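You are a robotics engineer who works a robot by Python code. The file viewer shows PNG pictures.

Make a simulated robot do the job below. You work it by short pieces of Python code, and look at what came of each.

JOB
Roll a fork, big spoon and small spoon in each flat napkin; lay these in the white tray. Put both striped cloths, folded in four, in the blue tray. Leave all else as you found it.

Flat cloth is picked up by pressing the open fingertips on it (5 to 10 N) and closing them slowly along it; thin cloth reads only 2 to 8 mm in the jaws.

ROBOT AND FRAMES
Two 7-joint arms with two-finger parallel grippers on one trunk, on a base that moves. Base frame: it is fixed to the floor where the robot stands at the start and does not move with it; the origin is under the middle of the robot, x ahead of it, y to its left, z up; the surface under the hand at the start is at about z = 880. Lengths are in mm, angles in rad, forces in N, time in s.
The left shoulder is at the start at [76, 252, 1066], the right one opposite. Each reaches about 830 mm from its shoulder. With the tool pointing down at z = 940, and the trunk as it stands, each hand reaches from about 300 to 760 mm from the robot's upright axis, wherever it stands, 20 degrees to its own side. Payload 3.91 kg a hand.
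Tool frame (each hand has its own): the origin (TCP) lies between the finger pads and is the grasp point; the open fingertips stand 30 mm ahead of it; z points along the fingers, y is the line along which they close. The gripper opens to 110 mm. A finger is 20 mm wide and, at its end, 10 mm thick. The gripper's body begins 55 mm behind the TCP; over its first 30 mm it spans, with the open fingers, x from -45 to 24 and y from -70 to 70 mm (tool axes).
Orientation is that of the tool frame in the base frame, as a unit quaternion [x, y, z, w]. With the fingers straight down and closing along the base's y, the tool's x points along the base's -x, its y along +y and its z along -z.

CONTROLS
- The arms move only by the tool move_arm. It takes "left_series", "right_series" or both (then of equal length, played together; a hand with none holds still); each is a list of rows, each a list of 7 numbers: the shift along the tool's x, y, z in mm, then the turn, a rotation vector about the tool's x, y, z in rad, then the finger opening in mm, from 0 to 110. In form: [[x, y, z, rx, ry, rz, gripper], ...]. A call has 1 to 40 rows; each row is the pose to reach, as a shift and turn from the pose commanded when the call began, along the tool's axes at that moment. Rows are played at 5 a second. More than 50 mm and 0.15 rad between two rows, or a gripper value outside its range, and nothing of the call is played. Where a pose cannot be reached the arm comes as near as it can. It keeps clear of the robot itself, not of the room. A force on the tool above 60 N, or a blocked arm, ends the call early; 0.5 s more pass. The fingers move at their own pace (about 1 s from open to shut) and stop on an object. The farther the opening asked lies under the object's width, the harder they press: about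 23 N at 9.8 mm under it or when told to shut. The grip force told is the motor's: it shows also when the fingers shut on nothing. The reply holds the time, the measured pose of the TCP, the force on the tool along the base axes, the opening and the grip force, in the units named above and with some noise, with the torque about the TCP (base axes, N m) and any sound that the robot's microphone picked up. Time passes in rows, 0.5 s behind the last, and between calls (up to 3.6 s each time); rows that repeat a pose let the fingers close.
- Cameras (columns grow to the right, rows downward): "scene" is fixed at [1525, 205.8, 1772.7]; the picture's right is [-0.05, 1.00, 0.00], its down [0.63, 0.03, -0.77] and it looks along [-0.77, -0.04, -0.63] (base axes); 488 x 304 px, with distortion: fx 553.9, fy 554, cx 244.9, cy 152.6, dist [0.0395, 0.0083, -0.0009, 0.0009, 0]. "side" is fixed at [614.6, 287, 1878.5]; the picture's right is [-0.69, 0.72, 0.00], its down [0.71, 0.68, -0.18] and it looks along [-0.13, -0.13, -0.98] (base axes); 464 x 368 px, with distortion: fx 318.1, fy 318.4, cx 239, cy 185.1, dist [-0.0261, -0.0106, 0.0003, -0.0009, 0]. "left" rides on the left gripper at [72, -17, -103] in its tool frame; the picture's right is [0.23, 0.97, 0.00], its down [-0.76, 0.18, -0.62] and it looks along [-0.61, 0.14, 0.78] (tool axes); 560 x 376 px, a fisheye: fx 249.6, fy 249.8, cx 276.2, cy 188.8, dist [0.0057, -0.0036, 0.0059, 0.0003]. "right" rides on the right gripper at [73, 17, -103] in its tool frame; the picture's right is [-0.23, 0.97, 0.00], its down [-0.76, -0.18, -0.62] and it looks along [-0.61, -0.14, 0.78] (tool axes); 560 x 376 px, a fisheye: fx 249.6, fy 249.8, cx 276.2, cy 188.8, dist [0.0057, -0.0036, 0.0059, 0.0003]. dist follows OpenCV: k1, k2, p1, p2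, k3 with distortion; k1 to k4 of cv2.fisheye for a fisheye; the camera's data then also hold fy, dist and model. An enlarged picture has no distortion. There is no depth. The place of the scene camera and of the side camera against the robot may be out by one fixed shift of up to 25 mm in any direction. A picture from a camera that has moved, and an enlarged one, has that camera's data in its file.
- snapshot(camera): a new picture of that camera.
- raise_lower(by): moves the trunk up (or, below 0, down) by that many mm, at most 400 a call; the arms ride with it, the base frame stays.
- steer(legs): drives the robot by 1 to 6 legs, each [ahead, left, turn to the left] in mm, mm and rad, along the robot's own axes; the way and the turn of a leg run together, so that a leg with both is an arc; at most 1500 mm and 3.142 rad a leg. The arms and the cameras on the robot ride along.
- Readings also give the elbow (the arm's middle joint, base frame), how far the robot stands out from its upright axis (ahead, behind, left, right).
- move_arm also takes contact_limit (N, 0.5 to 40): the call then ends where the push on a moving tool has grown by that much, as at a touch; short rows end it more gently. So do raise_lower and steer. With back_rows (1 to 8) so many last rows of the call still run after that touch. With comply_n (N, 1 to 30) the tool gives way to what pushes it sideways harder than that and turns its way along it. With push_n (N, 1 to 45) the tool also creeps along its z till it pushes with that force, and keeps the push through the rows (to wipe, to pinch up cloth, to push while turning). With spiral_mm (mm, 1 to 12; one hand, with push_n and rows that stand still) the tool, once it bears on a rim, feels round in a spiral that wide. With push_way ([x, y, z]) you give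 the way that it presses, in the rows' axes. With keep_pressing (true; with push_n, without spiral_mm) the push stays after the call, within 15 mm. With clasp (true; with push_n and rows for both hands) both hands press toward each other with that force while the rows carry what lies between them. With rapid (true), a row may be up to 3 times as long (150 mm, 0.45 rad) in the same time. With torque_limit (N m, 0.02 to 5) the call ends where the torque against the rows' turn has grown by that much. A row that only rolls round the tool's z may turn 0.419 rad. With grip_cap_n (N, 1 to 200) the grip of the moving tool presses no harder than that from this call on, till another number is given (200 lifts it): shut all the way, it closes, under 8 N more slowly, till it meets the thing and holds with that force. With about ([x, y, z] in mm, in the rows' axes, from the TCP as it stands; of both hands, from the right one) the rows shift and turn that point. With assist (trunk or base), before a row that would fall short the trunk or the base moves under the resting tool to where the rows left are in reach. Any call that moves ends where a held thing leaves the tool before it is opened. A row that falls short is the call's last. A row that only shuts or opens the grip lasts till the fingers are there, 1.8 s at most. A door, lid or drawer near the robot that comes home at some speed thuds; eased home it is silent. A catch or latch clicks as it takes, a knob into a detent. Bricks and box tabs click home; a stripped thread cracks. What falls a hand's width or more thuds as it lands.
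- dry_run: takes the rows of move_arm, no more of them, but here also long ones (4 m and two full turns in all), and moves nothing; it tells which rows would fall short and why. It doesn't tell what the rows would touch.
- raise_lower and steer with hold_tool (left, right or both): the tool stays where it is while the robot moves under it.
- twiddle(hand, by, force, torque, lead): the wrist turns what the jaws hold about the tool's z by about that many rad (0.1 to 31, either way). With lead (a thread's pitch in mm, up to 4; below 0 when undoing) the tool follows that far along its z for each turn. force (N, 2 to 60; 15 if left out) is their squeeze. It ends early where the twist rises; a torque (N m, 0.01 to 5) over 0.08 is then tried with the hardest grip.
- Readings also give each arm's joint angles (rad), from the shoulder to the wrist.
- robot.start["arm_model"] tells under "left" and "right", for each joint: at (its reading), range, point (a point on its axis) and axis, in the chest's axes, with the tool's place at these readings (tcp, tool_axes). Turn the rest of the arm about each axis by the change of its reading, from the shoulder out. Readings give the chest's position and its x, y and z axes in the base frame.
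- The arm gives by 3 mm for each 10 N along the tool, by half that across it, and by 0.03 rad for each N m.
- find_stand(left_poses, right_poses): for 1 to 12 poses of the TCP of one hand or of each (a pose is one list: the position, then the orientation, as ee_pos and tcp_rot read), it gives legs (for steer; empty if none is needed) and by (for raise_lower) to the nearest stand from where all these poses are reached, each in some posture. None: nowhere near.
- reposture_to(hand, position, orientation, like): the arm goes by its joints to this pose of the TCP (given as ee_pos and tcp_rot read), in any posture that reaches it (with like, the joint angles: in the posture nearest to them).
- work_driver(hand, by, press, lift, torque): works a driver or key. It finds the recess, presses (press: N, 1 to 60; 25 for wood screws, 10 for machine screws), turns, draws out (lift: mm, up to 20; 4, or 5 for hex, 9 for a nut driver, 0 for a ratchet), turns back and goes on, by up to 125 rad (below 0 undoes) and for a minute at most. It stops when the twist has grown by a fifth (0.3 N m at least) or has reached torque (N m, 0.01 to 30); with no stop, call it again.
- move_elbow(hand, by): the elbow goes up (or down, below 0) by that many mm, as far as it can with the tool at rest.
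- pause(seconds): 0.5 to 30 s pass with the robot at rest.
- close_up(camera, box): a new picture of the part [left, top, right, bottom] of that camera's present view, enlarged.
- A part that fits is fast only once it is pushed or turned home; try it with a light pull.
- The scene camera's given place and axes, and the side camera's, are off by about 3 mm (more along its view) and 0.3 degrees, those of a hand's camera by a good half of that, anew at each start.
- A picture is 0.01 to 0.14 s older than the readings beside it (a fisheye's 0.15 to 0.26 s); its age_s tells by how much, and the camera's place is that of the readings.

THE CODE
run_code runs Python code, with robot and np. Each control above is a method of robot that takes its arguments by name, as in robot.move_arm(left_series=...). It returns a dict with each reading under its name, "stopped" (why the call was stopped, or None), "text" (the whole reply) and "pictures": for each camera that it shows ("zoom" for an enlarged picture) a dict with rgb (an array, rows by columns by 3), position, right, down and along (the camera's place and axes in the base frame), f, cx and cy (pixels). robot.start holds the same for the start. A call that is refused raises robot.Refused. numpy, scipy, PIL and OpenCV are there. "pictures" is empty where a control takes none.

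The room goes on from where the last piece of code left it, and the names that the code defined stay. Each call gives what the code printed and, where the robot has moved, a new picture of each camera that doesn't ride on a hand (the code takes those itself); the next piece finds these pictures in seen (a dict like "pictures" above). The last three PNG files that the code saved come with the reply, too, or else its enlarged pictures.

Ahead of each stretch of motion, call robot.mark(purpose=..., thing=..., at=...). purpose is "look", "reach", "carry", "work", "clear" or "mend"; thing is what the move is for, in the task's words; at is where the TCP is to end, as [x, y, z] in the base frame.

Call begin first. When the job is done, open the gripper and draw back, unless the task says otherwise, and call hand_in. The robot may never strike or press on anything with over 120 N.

Request:
begin()

```text
The code runs in /workdir/runs/start0.
time_s: 0.0
left_ee_pos: [329.4, 397.8, 1118.5]
left_tcp_rot: [0.003, 1.0, 0.003, -0.001]
left_wrist_force: [0.0, 0.0, 0.0]
left_torque: [0.0, 0.0, 0.0]
left_grip_width: 110.0
left_grasp_force: 0.1
left_joint angles: [0.764, 2.033, 0.33, 2.068, 2.243, -1.787, 0.597]
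left_elbow: [71.9, 546.1, 1224.9]
right_ee_pos: [501.3, -30.8, 1096.9]
right_tcp_rot: [0.003, 1.0, 0.0, -0.004]
right_wrist_force: [0.0, 0.0, 0.0]
right_torque: [0.0, 0.0, 0.0]
right_grip_width: 110.0
right_grasp_force: 0.1
right_joint angles: [2.667, 0.234, -1.656, 1.398, -1.056, 1.703, -1.96]
right_elbow: [361.9, -300.0, 1232.8]
trunk travel left (down, up): [-329.0, 186.0]
robot x, y, heading: [0.1, -5.0, -0.002]
stands out: [550.0, 310.0, 630.0, 360.0]
chest position: [59.6, -0.1, 1076.3]
chest axes: [[0.8477, 0.0, -0.5305], [0.0, 1.0, 0.0], [0.5305, 0.0, 0.8477]]
at 0 s; pictures: scene, side
```

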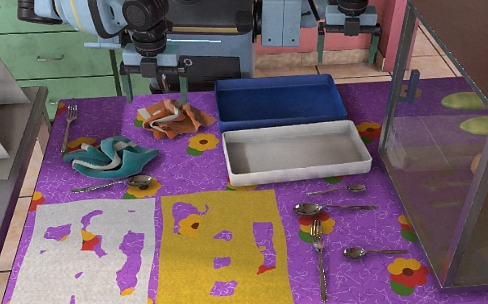

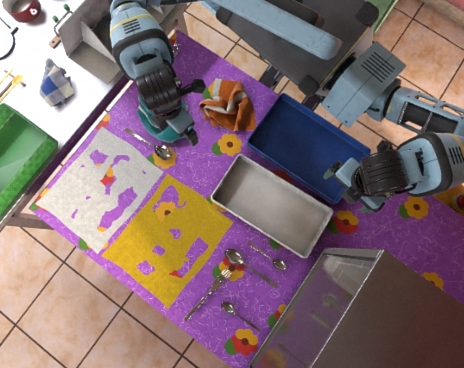

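```python
import os, json
from PIL import Image
print(os.getcwd(), os.listdir('.'))
print({k:(v if k not in('pictures',) else None) for k,v in robot.start.items()})
for c,p in robot.start['pictures'].items():
    print(c, {k:v for k,v in p.items() if k!='rgb'})
def save(p,name,s=1):
    im=Image.fromarray(p['rgb'] if isinstance(p,dict) else p)
    if s!=1: im=im.resize((int(im.width*s),int(im.height*s)),Image.LANCZOS)
    im.save(name)
r=robot.close_up(camera='scene',box=[0,60,488,304])
print(r['text'])
z=r['pictures']['zoom']; print(z['rgb'].shape,{k:v for k,v in z.items() if k!='rgb'})
save(z,'a.png')
r=robot.close_up(camera='side',box=[10,20,400,368])
z=r['pictures']['zoom']; print(z['rgb'].shape,{k:v for k,v in z.items() if k!='rgb'})
save(z,'b.png')
```

```text
/workdir/runs/start0 ['now.json', '.link', '.new', '.mark', '.shown', 'printed.txt', 'pics']
{'stopped': None, 'text': 'time_s: 0.0\nleft_ee_pos: [329.4, 397.8, 1118.5]\nleft_tcp_rot: [0.003, 1.0, 0.003, -0.001]\nleft_wrist_force: [0.0, 0.0, 0.0]\nleft_torque: [0.0, 0.0, 0.0]\nleft_grip_width: 110.0\nleft_grasp_force: 0.1\nleft_joint angles: [0.764, 2.033, 0.33, 2.068, 2.243, -1.787, 0.597]\nleft_elbow: [71.9, 546.1, 1224.9]\nright_ee_pos: [501.3, -30.8, 1096.9]\nright_tcp_rot: [0.003, 1.0, 0.0, -0.004]\nright_wrist_force: [0.0, 0.0, 0.0]\nright_torque: [0.0, 0.0, 0.0]\nright_grip_width: 110.0\nright_grasp_force: 0.1\nright_joint angles: [2.667, 0.234, -1.656, 1.398, -1.056, 1.703, -1.96]\nright_elbow: [361.9, -300.0, 1232.8]\ntrunk travel left (down, up): [-329.0, 186.0]\nrobot x, y, heading: [0.1, -5.0, -0.002]\nstands out: [550.0, 310.0, 630.0, 360.0]\nchest position: [59.6, -0.1, 1076.3]\nchest axes: [[0.8477, 0.0, -0.5305], [0.0, 1.0, 0.0], [0.5305, 0.0, 0.8477]]', 'time_s': 0.0, 'left_ee_pos': [329.4,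 397.8, 1118.5], 'left_tcp_rot': [0.003, 1.0, 0.003, -0.001], 'left_wrist_force': [0.0, 0.0, 0.0], 'left_torque': [0.0, 0.0, 0.0], 'left_grip_width': 110.0, 'left_grasp_force': 0.1, 'left_joint angles': [0.764, 2.033, 0.33, 2.068, 2.243, -1.787, 0.597], 'left_elbow': [71.9, 546.1, 1224.9], 'right_ee_pos': [501.3, -30.8, 1096.9], 'right_tcp_rot': [0.003, 1.0, 0.0, -0.004], 'right_wrist_force': [0.0, 0.0, 0.0], 'right_torque': [0.0, 0.0, 0.0], 'right_grip_width': 110.0, 'right_grasp_force': 0.1, 'right_joint angles': [2.667, 0.234, -1.656, 1.398, -1.056, 1.703, -1.96], 'right_elbow': [361.9, -300.0, 1232.8], 'trunk travel left (down, up)': [-329.0, 186.0], 'robot x, y, heading': [0.1, -5.0, -0.002], 'stands out': [550.0, 310.0, 630.0, 360.0], 'chest position': [59.6, -0.1, 1076.3], 'chest axes': [[0.8477, 0.0, -0.5305], [0.0, 1.0, 0.0], [0.5305, 0.0, 0.8477]], 'pictures': None, 'arm_model': {'left': {'at': [0.76428, 2.03261, 0.33074, 2.06769, 2.24275, -1.78792, 0.59655], 'range': [[-1.15192, 2.96706], [-0.40143, 2.56563], [-2.56563, 2.56563], [0.03491, 2.51327], [-2.86234, 2.86234], [-2.00713, 2.00713], [-3.00197, 3.00197]], 'point': [[20.0, 182.0, 0.0], [20.0, 252.0, 0.0], [-10.8, 341.4, 32.1], [-68.2, 545.6, 133.0], [-13.4, 512.7, 213.5], [105.8, 397.0, 340.2], [134.9, 397.2, 293.5]], 'axis': [[0.0, -1.0, 0.0], [0.7219, 0.0, 0.692], [0.3084, -0.8952, -0.3217], [0.8203, 0.4215, -0.3865], [-0.5704, 0.5539, -0.6065], [-0.4781, -0.8243, -0.3032], [-0.5294, -0.005, 0.8484]], 'slides': [False, False, False, False, False, False, False], 'tcp': [206.4, 397.9, 179.0], 'tool_axes': [[-0.8484, 0.0053, -0.5294], [0.0019, 1.0, 0.007], [0.5294, 0.005, -0.8484]]}, 'right': {'at': [2.66634, 0.23405, -1.65562, 1.39871, -1.05645, 1.70431, -1.96053], 'range': [[-1.15192, 2.96706], [-0.40143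, 2.56563], [-2.56563, 2.56563], [0.03491, 2.51327], [-2.86234, 2.86234], [-2.00713, 2.00713], [-3.00197, 3.00197]], 'point': [[20.0, -182.0, 0.0], [20.0, -252.0, 0.0], [64.4, -275.2, 86.4], [173.5, -300.1, 292.9], [210.8, -222.0, 348.3], [264.0, -30.8, 413.5], [292.8, -30.8, 366.7]], 'axis': [[0.0, -1.0, 0.0], [0.8892, 0.0, -0.4575], [0.445, -0.232, 0.8649], [-0.877, 0.0824, 0.4734], [0.2546, 0.9152, 0.3124], [-0.7862, 0.384, -0.4842], [0.5242, -0.0006, -0.8516]], 'slides': [False, False, False, False, False, False, False], 'tcp': [363.6, -30.9, 251.7], 'tool_axes': [[-0.8516, 0.0044, -0.5242], [0.0041, 1.0, 0.0018], [0.5242, -0.0006, -0.8516]]}}}
scene {'position': array([1525. ,  205.8, 1772.7]), 'right': array([-0.0478,  0.9989,  0.    ]), 'down': array([ 0.6324,  0.0302, -0.7741]), 'along': array([-0.7732, -0.037 , -0.6331]), 'f': 553.9, 'cx': 244.9, 'cy': 152.6, 'fy': 554.0, 'dist': array([ 0.0395,  0.0083, -0.0009,  0.0009,  0.    ]), 'model': 'radial', 'age_s': 0.044}
right {'position': array([ 428.7,  -14.5, 1200.6]), 'right': array([ 0.231 ,  0.9729, -0.0014]), 'down': array([ 0.7649, -0.1807,  0.6183]), 'along': array([ 0.6013, -0.1439, -0.7859]), 'f': 249.6, 'cx': 276.2, 'cy': 188.8, 'fy': 249.8, 'dist': array([ 0.0057, -0.0036,  0.0059,  0.0003]), 'model': 'fisheye', 'age_s': 0.229}
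left {'position': array([ 257.2,  380.1, 1222.5]), 'right': array([-0.2225,  0.9749,  0.0058]), 'down': array([0.7628, 0.1703, 0.6238]), 'along': array([ 0.6072,  0.1432, -0.7815]), 'f': 249.6, 'cx': 276.2, 'cy': 188.8, 'fy': 249.8, 'dist': array([ 0.0057, -0.0036,  0.0059,  0.0003]), 'model': 'fisheye', 'age_s': 0.233}
side {'position': array([ 614.6,  287. , 1878.5]), 'right': array([-0.6894,  0.7244,  0.    ]), 'down': array([ 0.712 ,  0.6776, -0.1843]), 'along': array([-0.1335, -0.127 , -0.9829]), 'f': 318.1, 'cx': 239.0, 'cy': 185.1, 'fy': 318.4, 'dist': array([-0.0261, -0.0106,  0.0003, -0.0009,  0.    ]), 'model': 'radial', 'age_s': 0.022}
1.01 times; it has an f, cx and cy of its own
(308, 488, 3) {'position': array([1525. ,  205.8, 1772.7]), 'right': array([-0.0478,  0.9989,  0.    ]), 'down': array([ 0.6324,  0.0302, -0.7741]), 'along': array([-0.7732, -0.037 , -0.6331]), 'f': 558.2, 'cx': 245.1, 'cy': 152.6, 'age_s': 0.044}
(374, 464, 3) {'position': array([ 614.6,  287. , 1878.5]), 'right': array([-0.6894,  0.7244,  0.    ]), 'down': array([ 0.712 ,  0.6776, -0.1843]), 'along': array([-0.1335, -0.127 , -0.9829]), 'f': 332.0, 'cx': 259.9, 'cy': 177.1, 'age_s': 0.022}
at 0 s; pictures: a.png, b.png
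```

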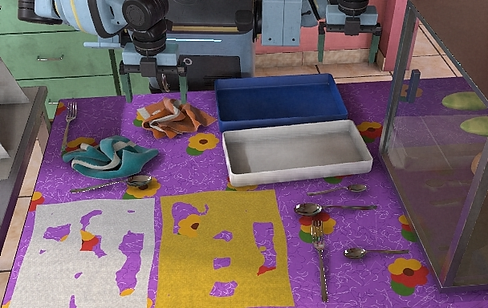

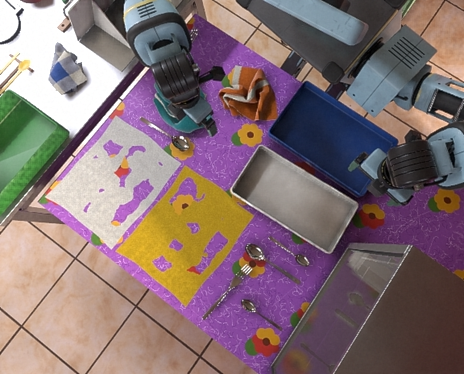

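```python
import cv2
from scipy.spatial.transform import Rotation as Rot
def proj(p,P):
    P=np.asarray(P,float); d=P-p['position']
    x=d@p['right']; y=d@p['down']; z=d@p['along']
    m=p.get('model'); f=p['f']; fy=p.get('fy',f)
    if m=='fisheye':
        r=np.hypot(x,y); th=np.arctan2(r,z); k=p['dist']
        td=th*(1+k[0]*th**2+k[1]*th**4+k[2]*th**6+k[3]*th**8)
        s=td/np.maximum(r,1e-9); u=x*s; v=y*s
    else:
        u=x/z; v=y/z
        if m=='radial':
            k1,k2,p1,p2,k3=p['dist']; r2=u*u+v*v; s=1+k1*r2+k2*r2**2+k3*r2**3
            u,v=u*s+2*p1*u*v+p2*(r2+2*u*u), v*s+p1*(r2+2*v*v)+2*p2*u*v
    return np.stack([f*u+p['cx'],fy*v+p['cy']],-1)
def ray(p,uv):
    uv=np.asarray(uv,float).reshape(-1,1,2)
    K=np.array([[p['f'],0,p['cx']],[0,p.get('fy',p['f']),p['cy']],[0,0,1]])
    m=p.get('model')
    if m=='fisheye': n=cv2.fisheye.undistortPoints(uv,K,np.array(p['dist'],float))
    elif m=='radial': n=cv2.undistortPoints(uv,K,np.array(p['dist'],float))
    else: n=cv2.undistortPoints(uv,K,np.zeros(5))
    n=n.reshape(-1,2)
    d=n[:,:1]*p['right']+n[:,1:]*p['down']+p['along']
    return d/np.linalg.norm(d,axis=1,keepdims=True)
def onz(p,uv,z=880):
    d=ray(p,uv); t=(z-p['position'][2])/d[:,2]
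    return np.squeeze(p['position']+d*t[:,None])
def tri(*pairs):
    A=np.zeros((3,3)); b=np.zeros(3)
    for p,uv in pairs:
        d=ray(p,uv)[0]; M=np.eye(3)-np.outer(d,d); A+=M; b+=M@p['position']
    X=np.linalg.solve(A,b)
    return X,[np.round(proj(p,X)-uv,1) for p,uv in pairs]
# ortho: image up = +x, image left = +y (as the robot sees it)
def ortho(ps,xr,yr,z=880,s=1.5,grid=50):
    if isinstance(ps,dict): ps=[ps]
    H=int((xr[1]-xr[0])*s); W=int((yr[1]-yr[0])*s)
    X=xr[1]-(np.arange(H)+.5)/s; Y=yr[1]-(np.arange(W)+.5)/s
    P=np.stack(np.broadcast_arrays(X[:,None],Y[None,:],z),-1).astype(float)
    out=np.zeros((H,W,3),np.uint8)
    for p in ps:
        uv=proj(p,P).astype(np.float32); h,w=p['rgb'].shape[:2]
        ok=(uv[...,0]>=0)&(uv[...,0]<=w-1)&(uv[...,1]>=0)&(uv[...,1]<=h-1)&((P-p['position'])@p['along']>0)
        im=cv2.remap(np.ascontiguousarray(p['rgb']),uv[...,0],uv[...,1],cv2.INTER_CUBIC)
        out[ok]=im[ok]
    if grid:
        ov=out.copy()
        for x in range(int(np.ceil(xr[0]/grid))*grid,int(xr[1])+1,grid):
            r=int((xr[1]-x)*s); cv2.line(ov,(0,r),(W,r),(255,255,255),1)
        for y in range(int(np.ceil(yr[0]/grid))*grid,int(yr[1])+1,grid):
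            c=int((yr[1]-y)*s); cv2.line(ov,(c,0),(c,H),(255,255,255),1)
        out=cv2.addWeighted(out,0.75,ov,0.25,0)
        for x in range(int(np.ceil(xr[0]/grid))*grid,int(xr[1])+1,grid):
            r=int((xr[1]-x)*s); cv2.putText(out,str(x),(2,r-2),0,0.4,(0,255,0),1,cv2.LINE_AA)
        for y in range(int(np.ceil(yr[0]/grid))*grid,int(yr[1])+1,grid):
            c=int((yr[1]-y)*s); cv2.putText(out,str(y),(c+2,12),0,0.4,(0,255,255),1,cv2.LINE_AA)
    return out
def zoom(cam,box):
    return robot.close_up(camera=cam,box=[float(b) for b in box])['pictures']['zoom']
CAM={c:robot.start['pictures'][c] for c in ('scene','side')}
def tiles(cam,xr,yr,z=880,k=3):
    p=CAM[cam]; h,w=p['rgb'].shape[:2]
    c=proj(p,[[x,y,z] for x in xr for y in yr])
    u0,v0=np.maximum(c.min(0),0); u1,v1=np.minimum(c.max(0),[w,h])
    tw,th=w/k,h/k; ps=[]
    nu=max(1,int(np.ceil((u1-u0)/(tw*.85)))); nv=max(1,int(np.ceil((v1-v0)/(th*.85))))
    for j in range(nv):
        for i in range(nu):
            uc=u0+(i+.5)*(u1-u0)/nu; vc=v0+(j+.5)*(v1-v0)/nv
            uc=np.clip(uc,tw/2,w-tw/2); vc=np.clip(vc,th/2,h-th/2)
            ps.append(zoom(cam,[uc-tw/2,vc-th/2,uc+tw/2,vc+th/2]))
    return ps
XR=(200,950);YR=(-350,700)
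T0s=tiles('scene',XR,YR,k=3); T0t=tiles('side',XR,YR,k=4)
print(len(T0s),len(T0t))
save(ortho(T0s,XR,YR,s=1.3),'a.png'); save(ortho(T0t,XR,YR,s=1.3),'b.png')
```

```text
12 25
at 0 s; pictures: a.png, b.png
```

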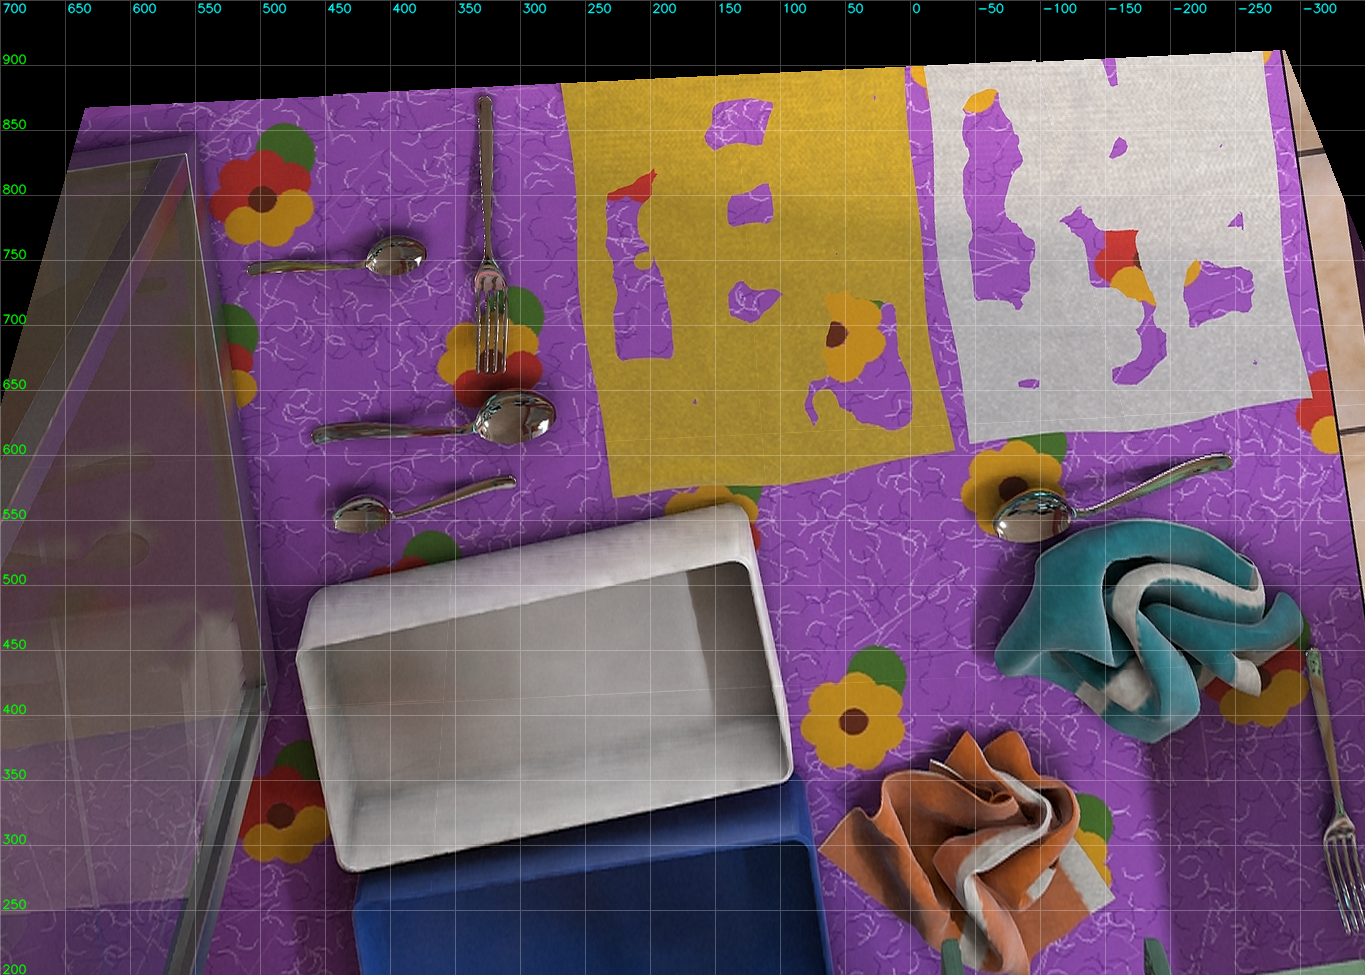

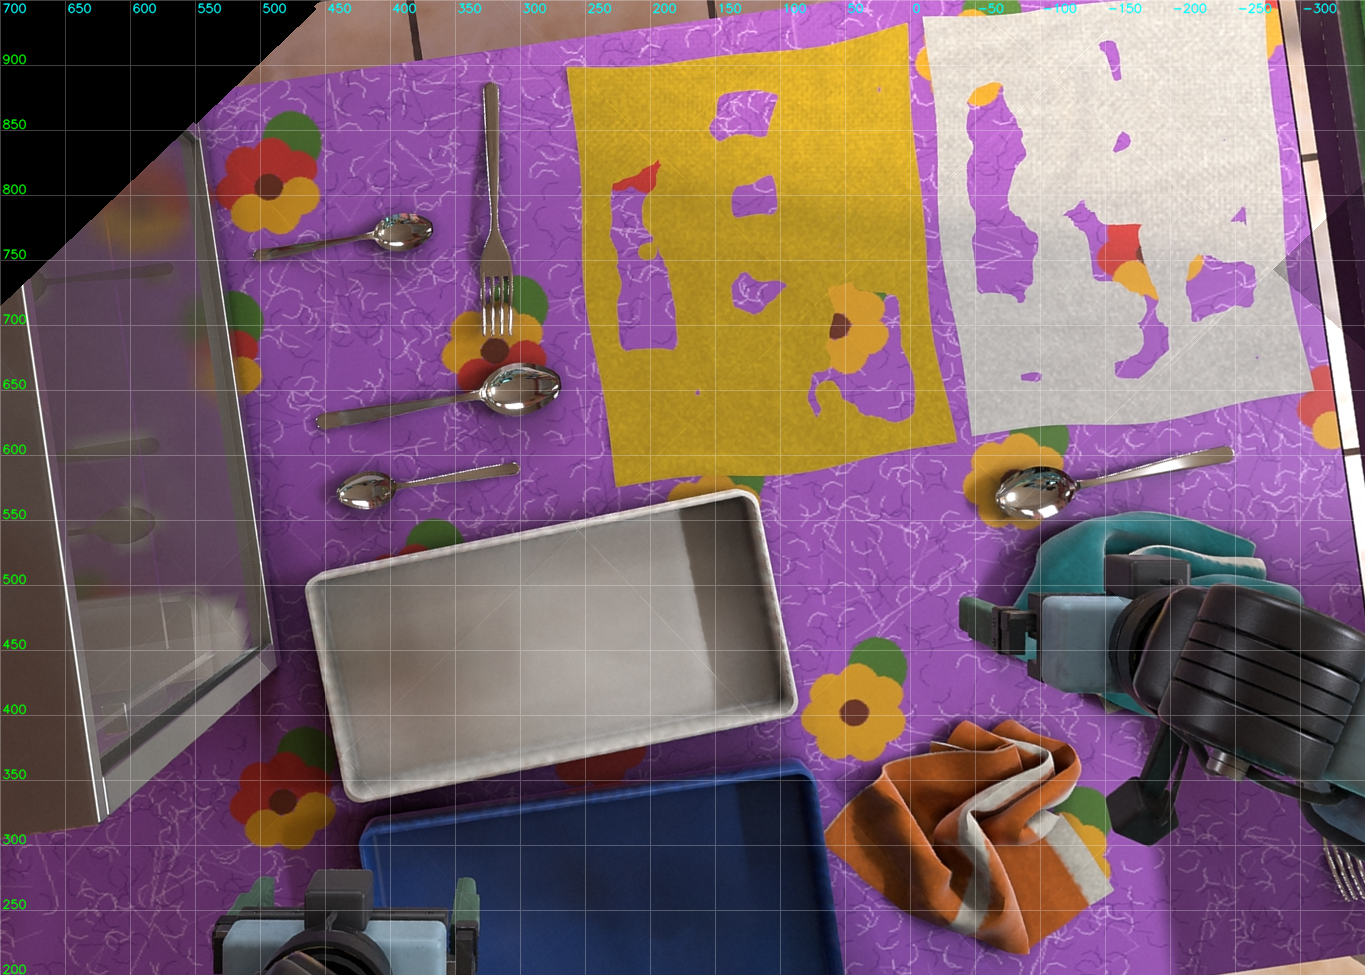

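```python
def snap(c): 
    r=robot.snapshot(camera=c); return r['pictures'][c]
L0=snap('left'); R0=snap('right')
save(np.vstack([L0['rgb'],R0['rgb']]),'a.png',1.8)
XR2=(-150,1050);YR2=(-600,900)
save(ortho([CAM['side']]+T0t,XR2,YR2,s=0.9,grid=100),'b.png')
save(ortho([R0],(200,1050),(-400,600),s=1.2),'c.png')
```

```text
at 0 s; pictures: a.png, b.png, c.png
```

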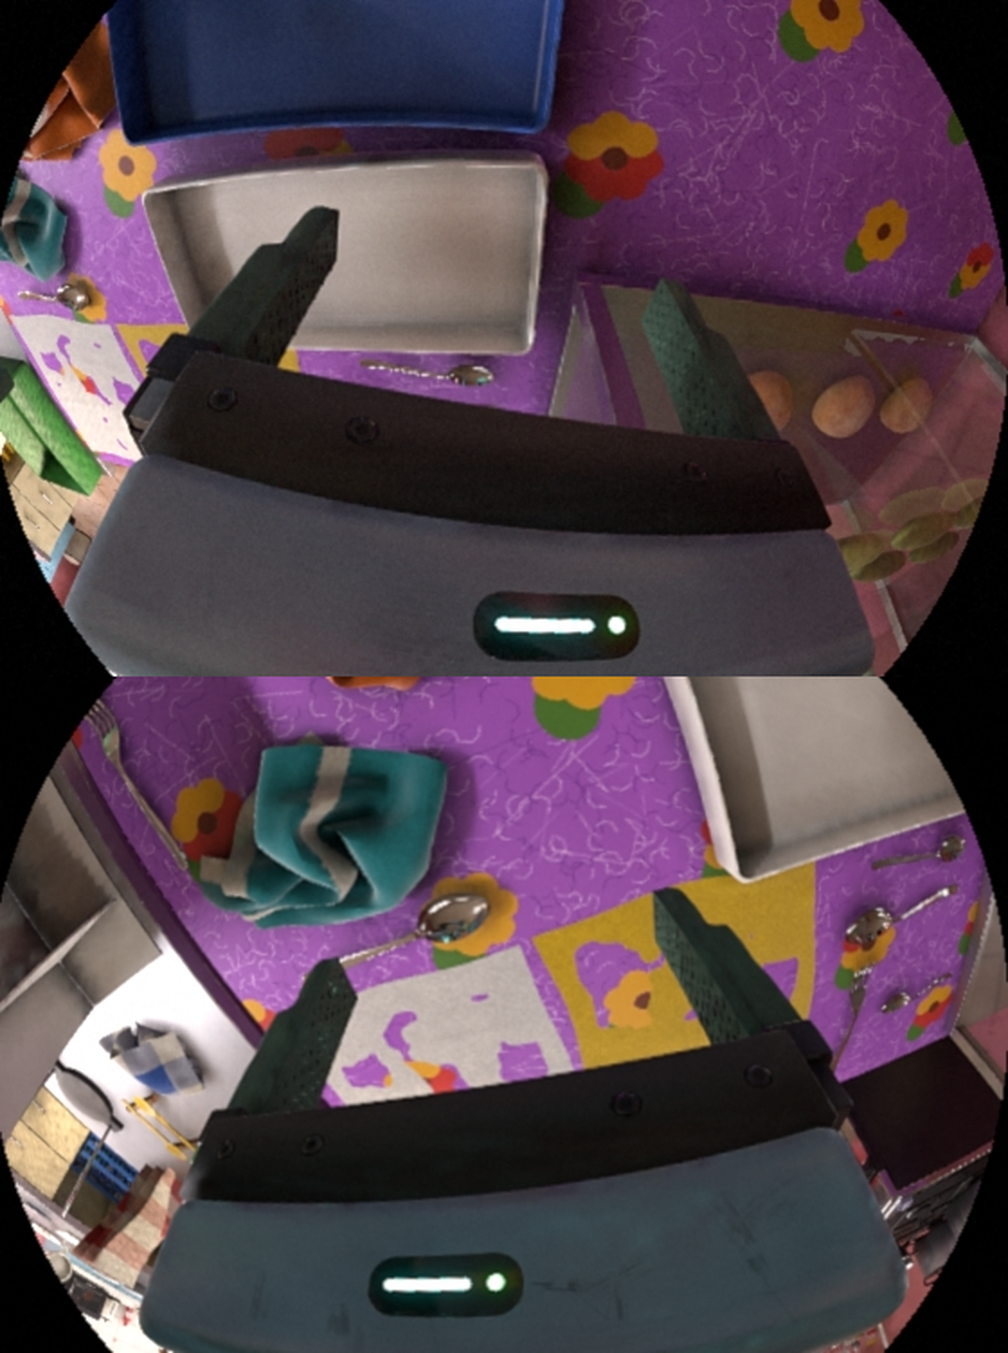

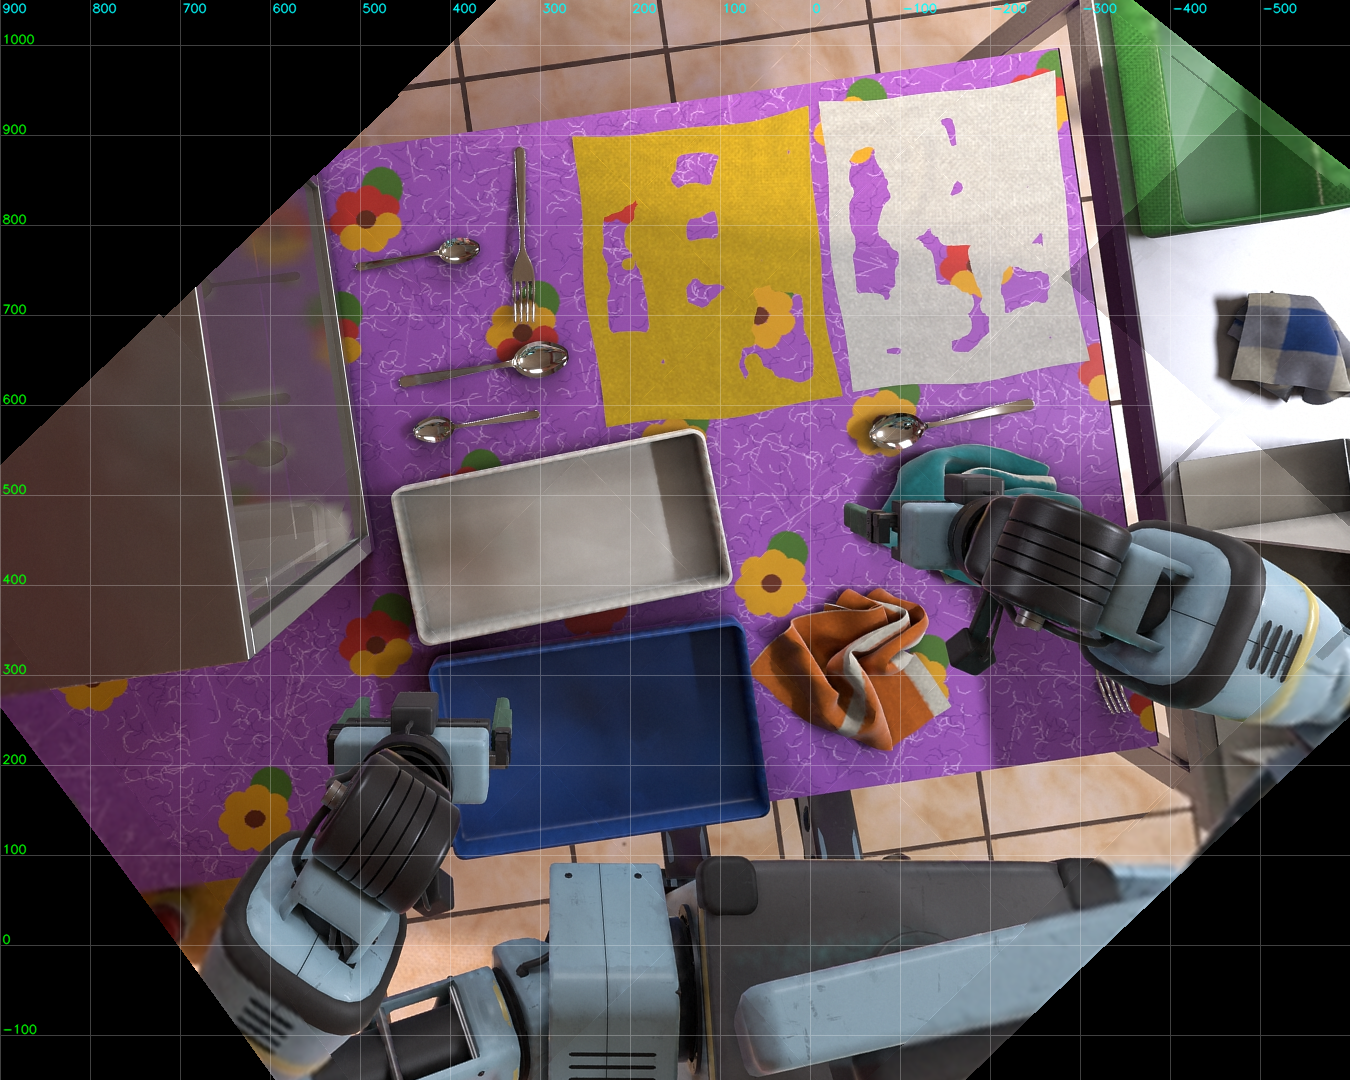

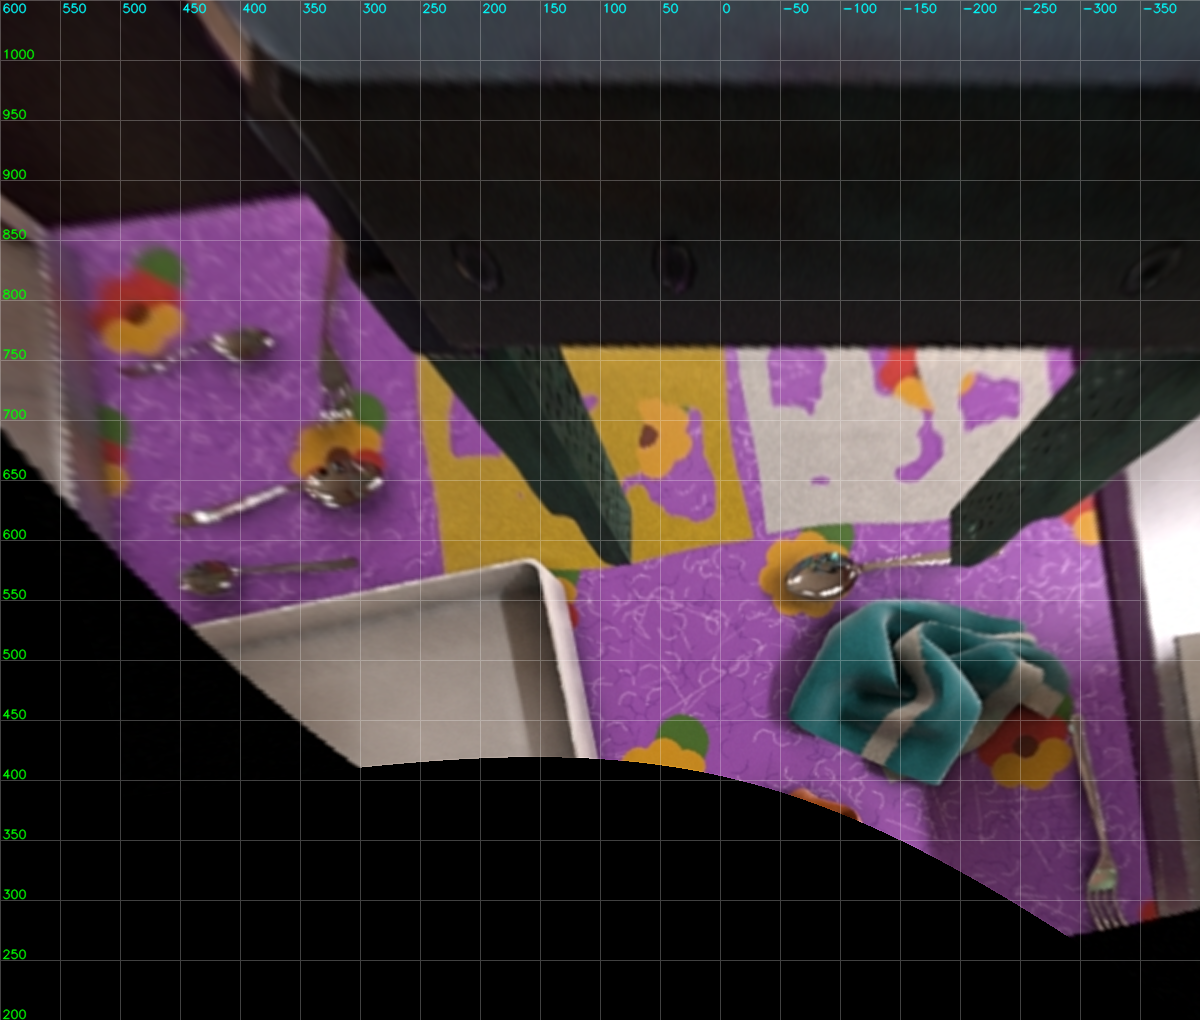

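```python
save(ortho([L0],(50,700),(-200,800),s=1.2),'a.png')
def qdown(yaw):
    # tool z down; tool x at azimuth yaw (camera side)
    x=np.array([np.cos(yaw),np.sin(yaw),0]); z=np.array([0,0,-1.]); y=np.cross(z,x)
    return Rot.from_matrix(np.stack([x,y,z],1))
for hand,P,yaw in [('left',[765,440,910],np.pi/2),('left',[765,440,910],-np.pi/2),('left',[800,320,910],np.pi),('left',[900,230,910],np.pi/2),('left',[900,230,910],-np.pi/2),('right',[930,30,910],-np.pi/2),('right',[950,-240,910],-np.pi/2),('left',[930,-40,910],np.pi/2),('right',[350,-320,910],np.pi)]:
    r=robot.find_stand(**{hand+'_poses':[list(P)+list(qdown(yaw).as_quat())]})
    print(hand,P,round(yaw,2),r['text'])
```

```text
left [765, 440, 910] 1.57 legs: [[-75.0, 300.0, 0.0], [0.0, 0.0, -1.047]]
by: 100.0
left [765, 440, 910] -1.57 legs: [[-75.0, 300.0, 0.0], [0.0, 0.0, -1.047]]
by: 100.0
left [800, 320, 910] 3.14 legs: None
by: None
left [900, 230, 910] 1.57 legs: None
by: None
left [900, 230, 910] -1.57 legs: None
by: None
right [930, 30, 910] -1.57 legs: None
by: None
right [950, -240, 910] -1.57 legs: None
by: None
left [930, -40, 910] 1.57 legs: None
by: None
right [350, -320, 910] 3.14 legs: []
by: 0.0
at 0 s; pictures: scene, side, a.png
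```

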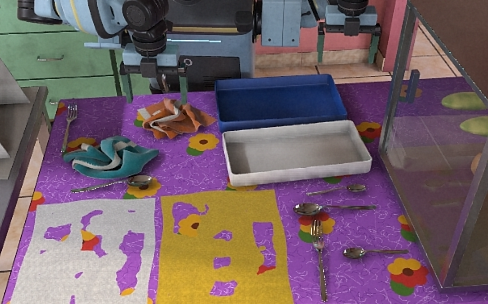

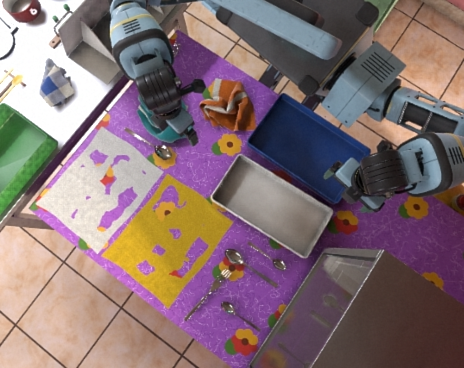

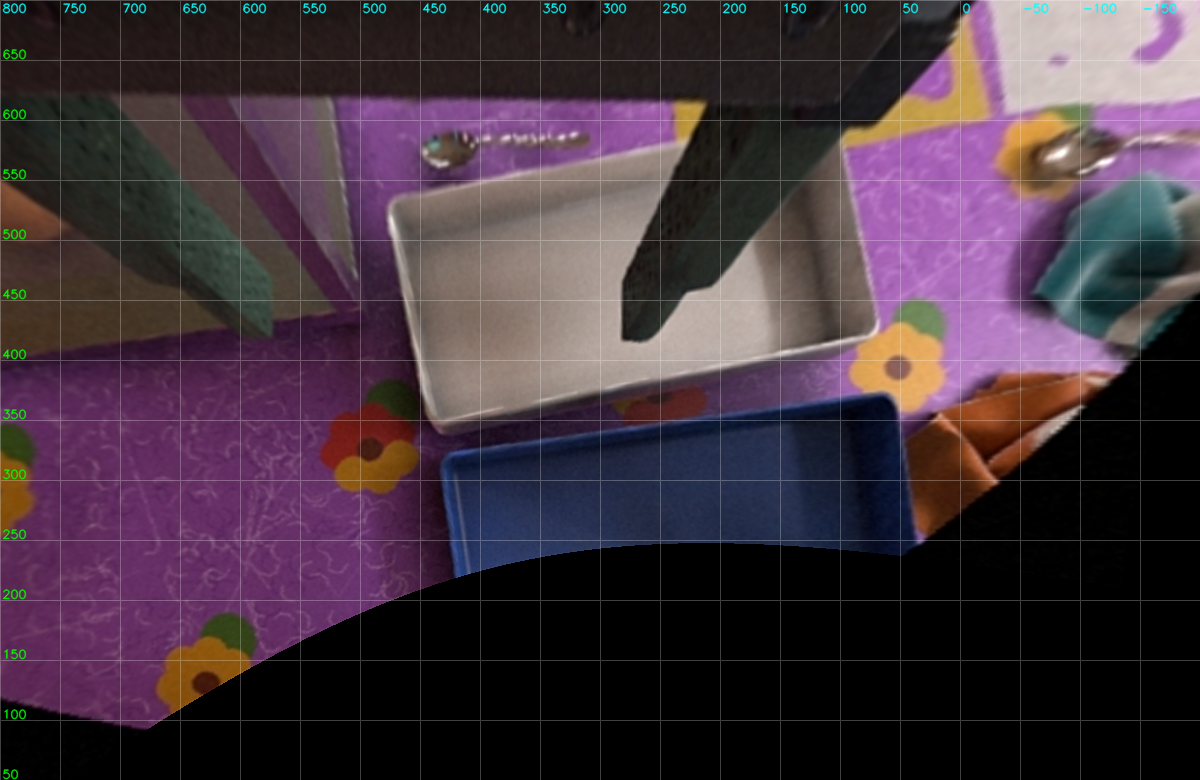

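```python
def ori(yaw,tilt=0,tdir=0):
    # tool z down, tool x (camera side) at azimuth yaw; then fingers tilted by tilt toward azimuth tdir
    ax=np.array([np.sin(tdir),-np.cos(tdir),0])
    return Rot.from_rotvec(ax*tilt)*qdown(yaw)
D=np.deg2rad
for x in (660,690,720,750,780,810):
    r=robot.find_stand(left_poses=[[x,-40,910]+list(ori(np.pi).as_quat())],right_poses=[[x,-240,910]+list(ori(np.pi).as_quat())])
    print(x,r['text'].replace('\n',' '))
for x in (690,720,750,780,810):
    r=robot.find_stand(right_poses=[[x,-252,910]+list(ori(np.pi).as_quat())])
    print('R',x,r['text'].replace('\n',' '))
save(zoom('scene',[100,0,380,150]),'a.png',2.5)
save(zoom('side',[150,0,464,200]),'b.png',2.5)
```

```text
660 legs: [[75.0, 0.0, 0.0]] by: 100.0
690 legs: None by: None
720 legs: None by: None
750 legs: None by: None
780 legs: None by: None
810 legs: None by: None
R 690 legs: [[0.0, 0.0, 0.524]] by: 0.0
R 720 legs: [[75.0, 0.0, 0.0], [0.0, 0.0, 0.262]] by: 100.0
R 750 legs: [[0.0, -75.0, 0.0], [0.0, 0.0, 1.047]] by: 100.0
R 780 legs: [[0.0, -75.0, 0.0], [0.0, 0.0, 1.047]] by: 100.0
R 810 legs: [[0.0, -75.0, 0.0], [0.0, 0.0, 1.047]] by: 100.0
at 0 s; pictures: scene, side, a.png, b.png
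```

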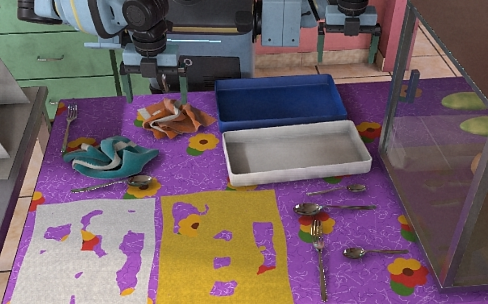

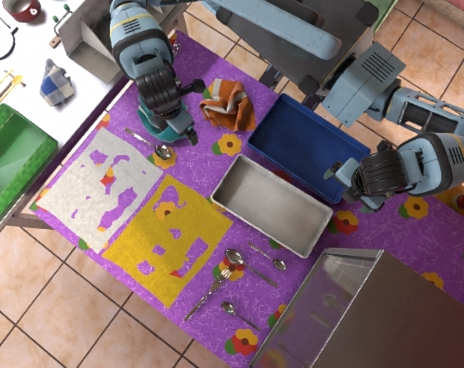

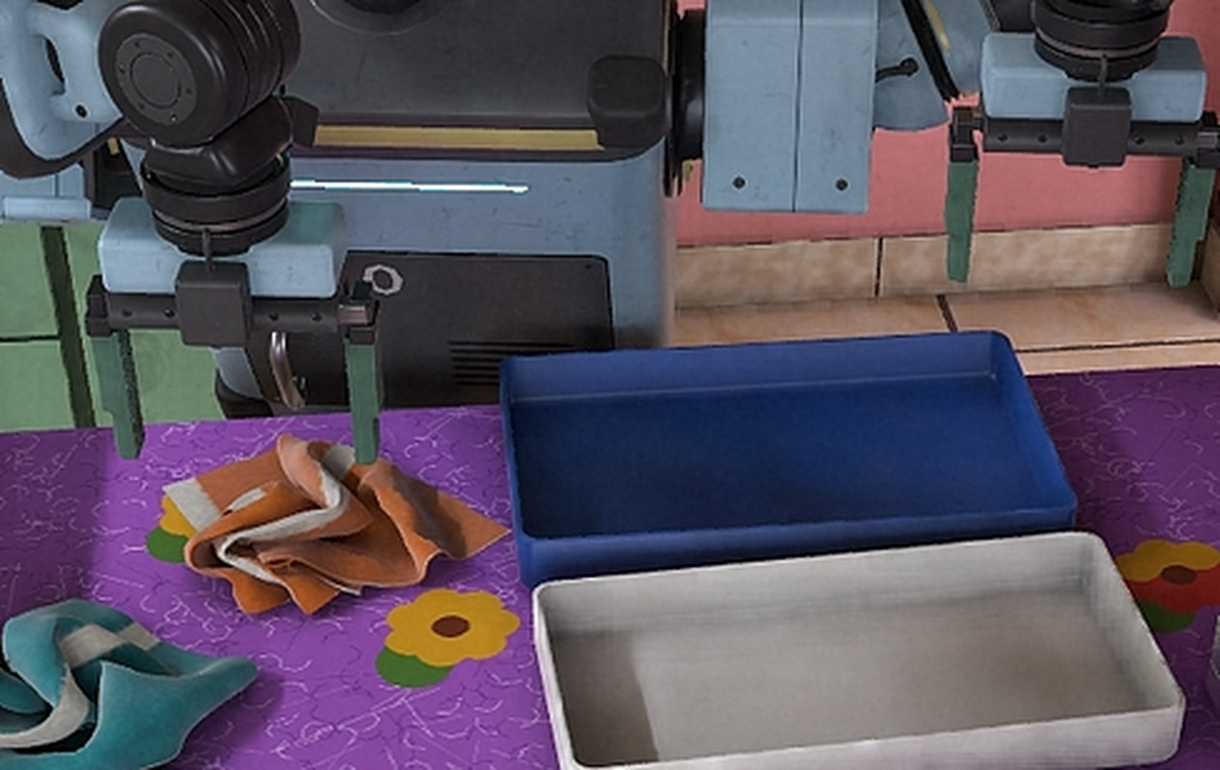

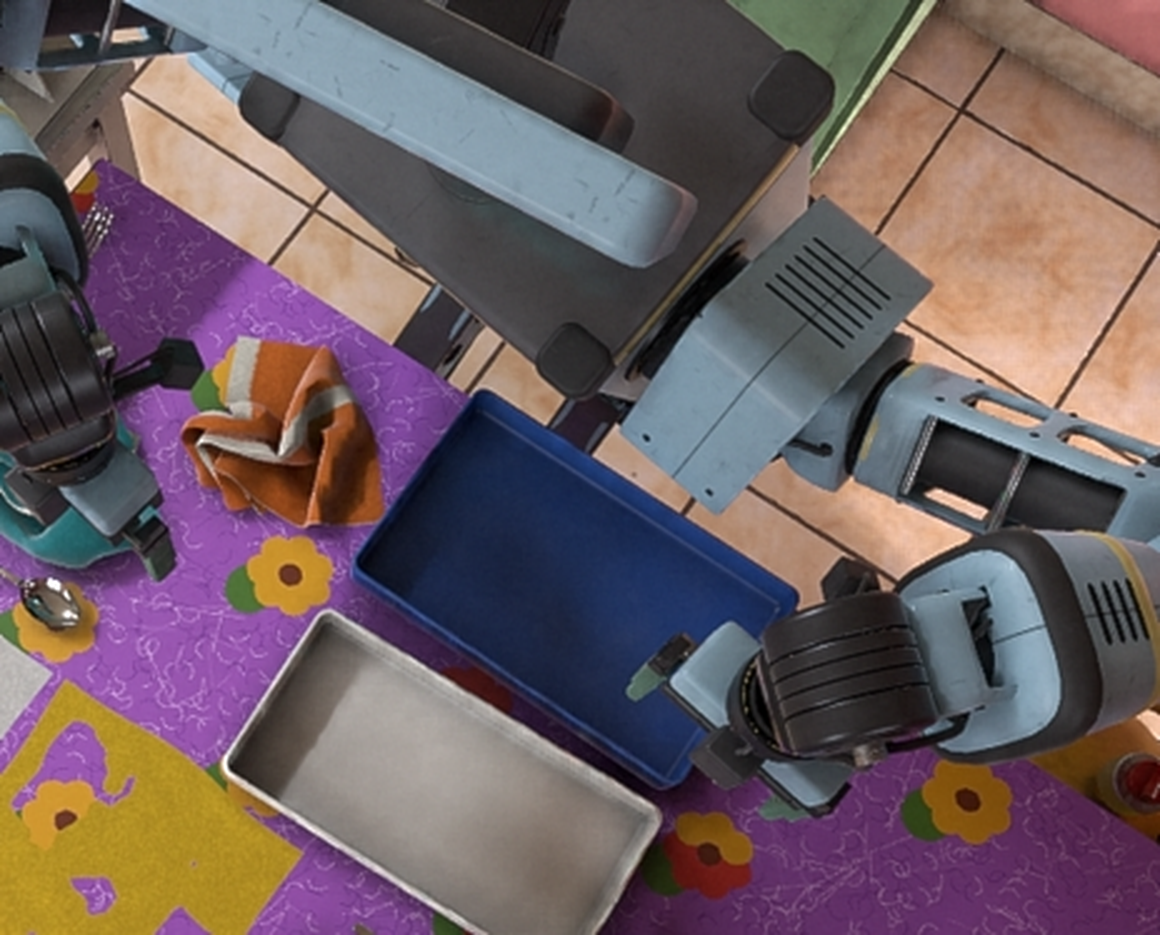

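```python
from scipy.optimize import least_squares
def blob(ps,x,y,kind='brown',w=22,s=6):
    im=ortho(ps,(x-w,x+w),(y-w,y+w),s=s,grid=0).astype(float)
    im=cv2.GaussianBlur(im,(0,0),3)
    R=im[...,0]
    if R.max()<5: return None,im
    c=R[int(w*s*.45):int(w*s*1.55),int(w*s*.45):int(w*s*1.55)]
    th=(np.percentile(c,5)*0.6+np.percentile(R,75)*0.4)
    m=(R<th).astype(np.uint8); n,lab,st,ce=cv2.connectedComponentsWithStats(m)
    best=None
    for i in range(1,n):
        d=np.hypot(*(ce[i]-w*s))
        if st[i,4]>100*s*s and (best is None or d<best[0]): best=(d,i)
    if best is None: return None,im
    u,v=ce[best[1]]; cv2.circle(im,(int(u),int(v)),4,(0,255,0),-1)
    return np.array([x+w-(v+.5)/s,y+w-(u+.5)/s,880]),im
G={'A':{'scene':(396,44),'side':(403,43),'left':(394,52)},
   'B':{'scene':(797,498),'side':(807,492),'right':(789,484)},
   'C':{'scene':(323,484),'side':(333,482),'left':(325,492)},
   'G':{'side':(140,617),'left':(131,628)},
   'H':{'right':(429,-254)},
   'E':{'scene':(693,58),'side':(699,54),'right':(686,60)}}
L1=[zoom('left',[u,v,u+187,v+125]) for u,v in[(0,30),(250,30),(373,0)]]
src={'scene':T0s,'side':[CAM['side']]+T0t,'left':[L0],'right':[R0]}
OBS=[];ims=[]
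for k,d in G.items():
    for c,(x,y) in d.items():
        P,im=blob(src[c],x,y); ims.append(im.astype(np.uint8)); print(k,c,None if P is None else P.round(1))
        if P is not None: OBS.append((k,c,P))
while len(ims)%5: ims.append(ims[0]*0)
save(np.vstack([np.hstack(ims[i:i+5]) for i in range(0,len(ims),5)]),'a.png')
```

```text
A scene [394.8  43.2 880. ]
A side [401.7  42.8 880. ]
A left [393.5  51.8 880. ]
B scene [796.7 498.2 880. ]
B side [806.2 493.3 880. ]
B right [788.9 486.3 880. ]
C scene [322.6 483.8 880. ]
C side [333.5 482.3 880. ]
C left [325.9 491.6 880. ]
G side [140.  616.6 880. ]
G left [117.7 620.7 880. ]
H right [ 428.8 -254.1  880. ]
E scene [692.3  56.8 880. ]
E side [698.7  54.4 880. ]
E right [686.3  60.2 880. ]
at 0 s; pictures: a.png
```

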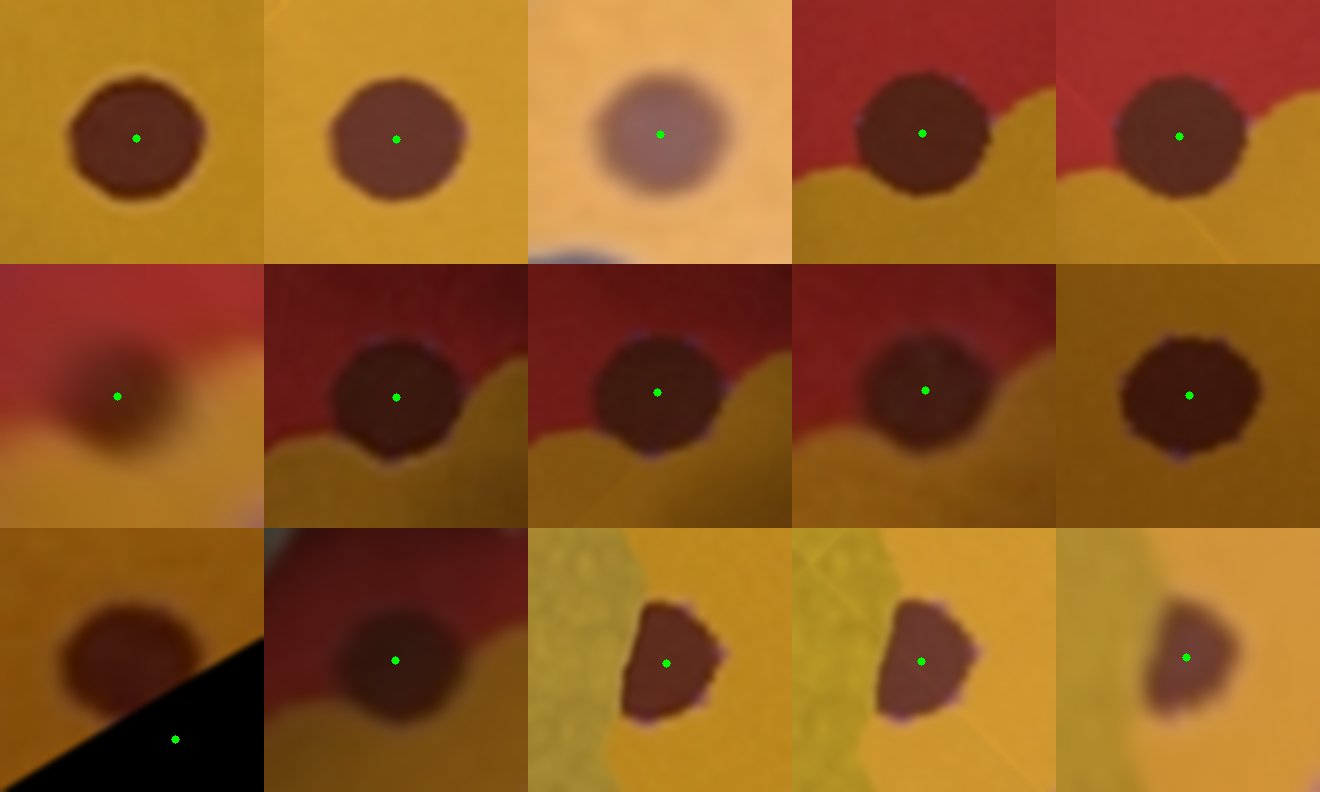

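```python
ST=dict(robot.start)
def pose(h,st=None):
    st=st or ST
    return np.array(st[h+'_ee_pos'],float),Rot.from_quat(st[h+'_tcp_rot'])
def zoomat(cam,P,k=6,base=None):
    p=base or CAM[cam]; h,w=p['rgb'].shape[:2]; u,v=proj(p,P)
    tw,th=w/k,h/k; u=np.clip(u,tw/2,w-tw/2); v=np.clip(v,th/2,h-th/2)
    return zoom(cam,[u-tw/2,v-th/2,u+tw/2,v+th/2])
def drawtips(z,h,s=2,shift=np.zeros(3)):
    p,R=pose(h); im=cv2.resize(z['rgb'],None,fx=s,fy=s,interpolation=cv2.INTER_CUBIC); w=ST[h+'_grip_width']/2
    for sg in(1,-1):
        q=[p+R.apply([a,sg*(w+b),30]) for a,b in((-10,0),(10,0),(10,10),(-10,10))]
        uv=(proj(z,np.array(q)-shift)+.5)*s-.5
        cv2.polylines(im,[np.round(uv*16).astype(np.int32)],True,(255,255,0),1,cv2.LINE_AA,4)
    return im
ZF={}
for cam in('scene','side'):
    ims=[]
    for h in('left','right'):
        p,R=pose(h); z=zoomat(cam,p,k=5); ZF[cam,h]=z; ims.append(drawtips(z,h,s=1.6))
    save(np.hstack(ims),cam+'.png')
ims=[drawtips(L0,'left',2),drawtips(R0,'right',2)]
save(np.vstack([i[100:500] for i in ims]),'c.png')
```

```text
at 0 s; pictures: scene.png, side.png, c.png
```

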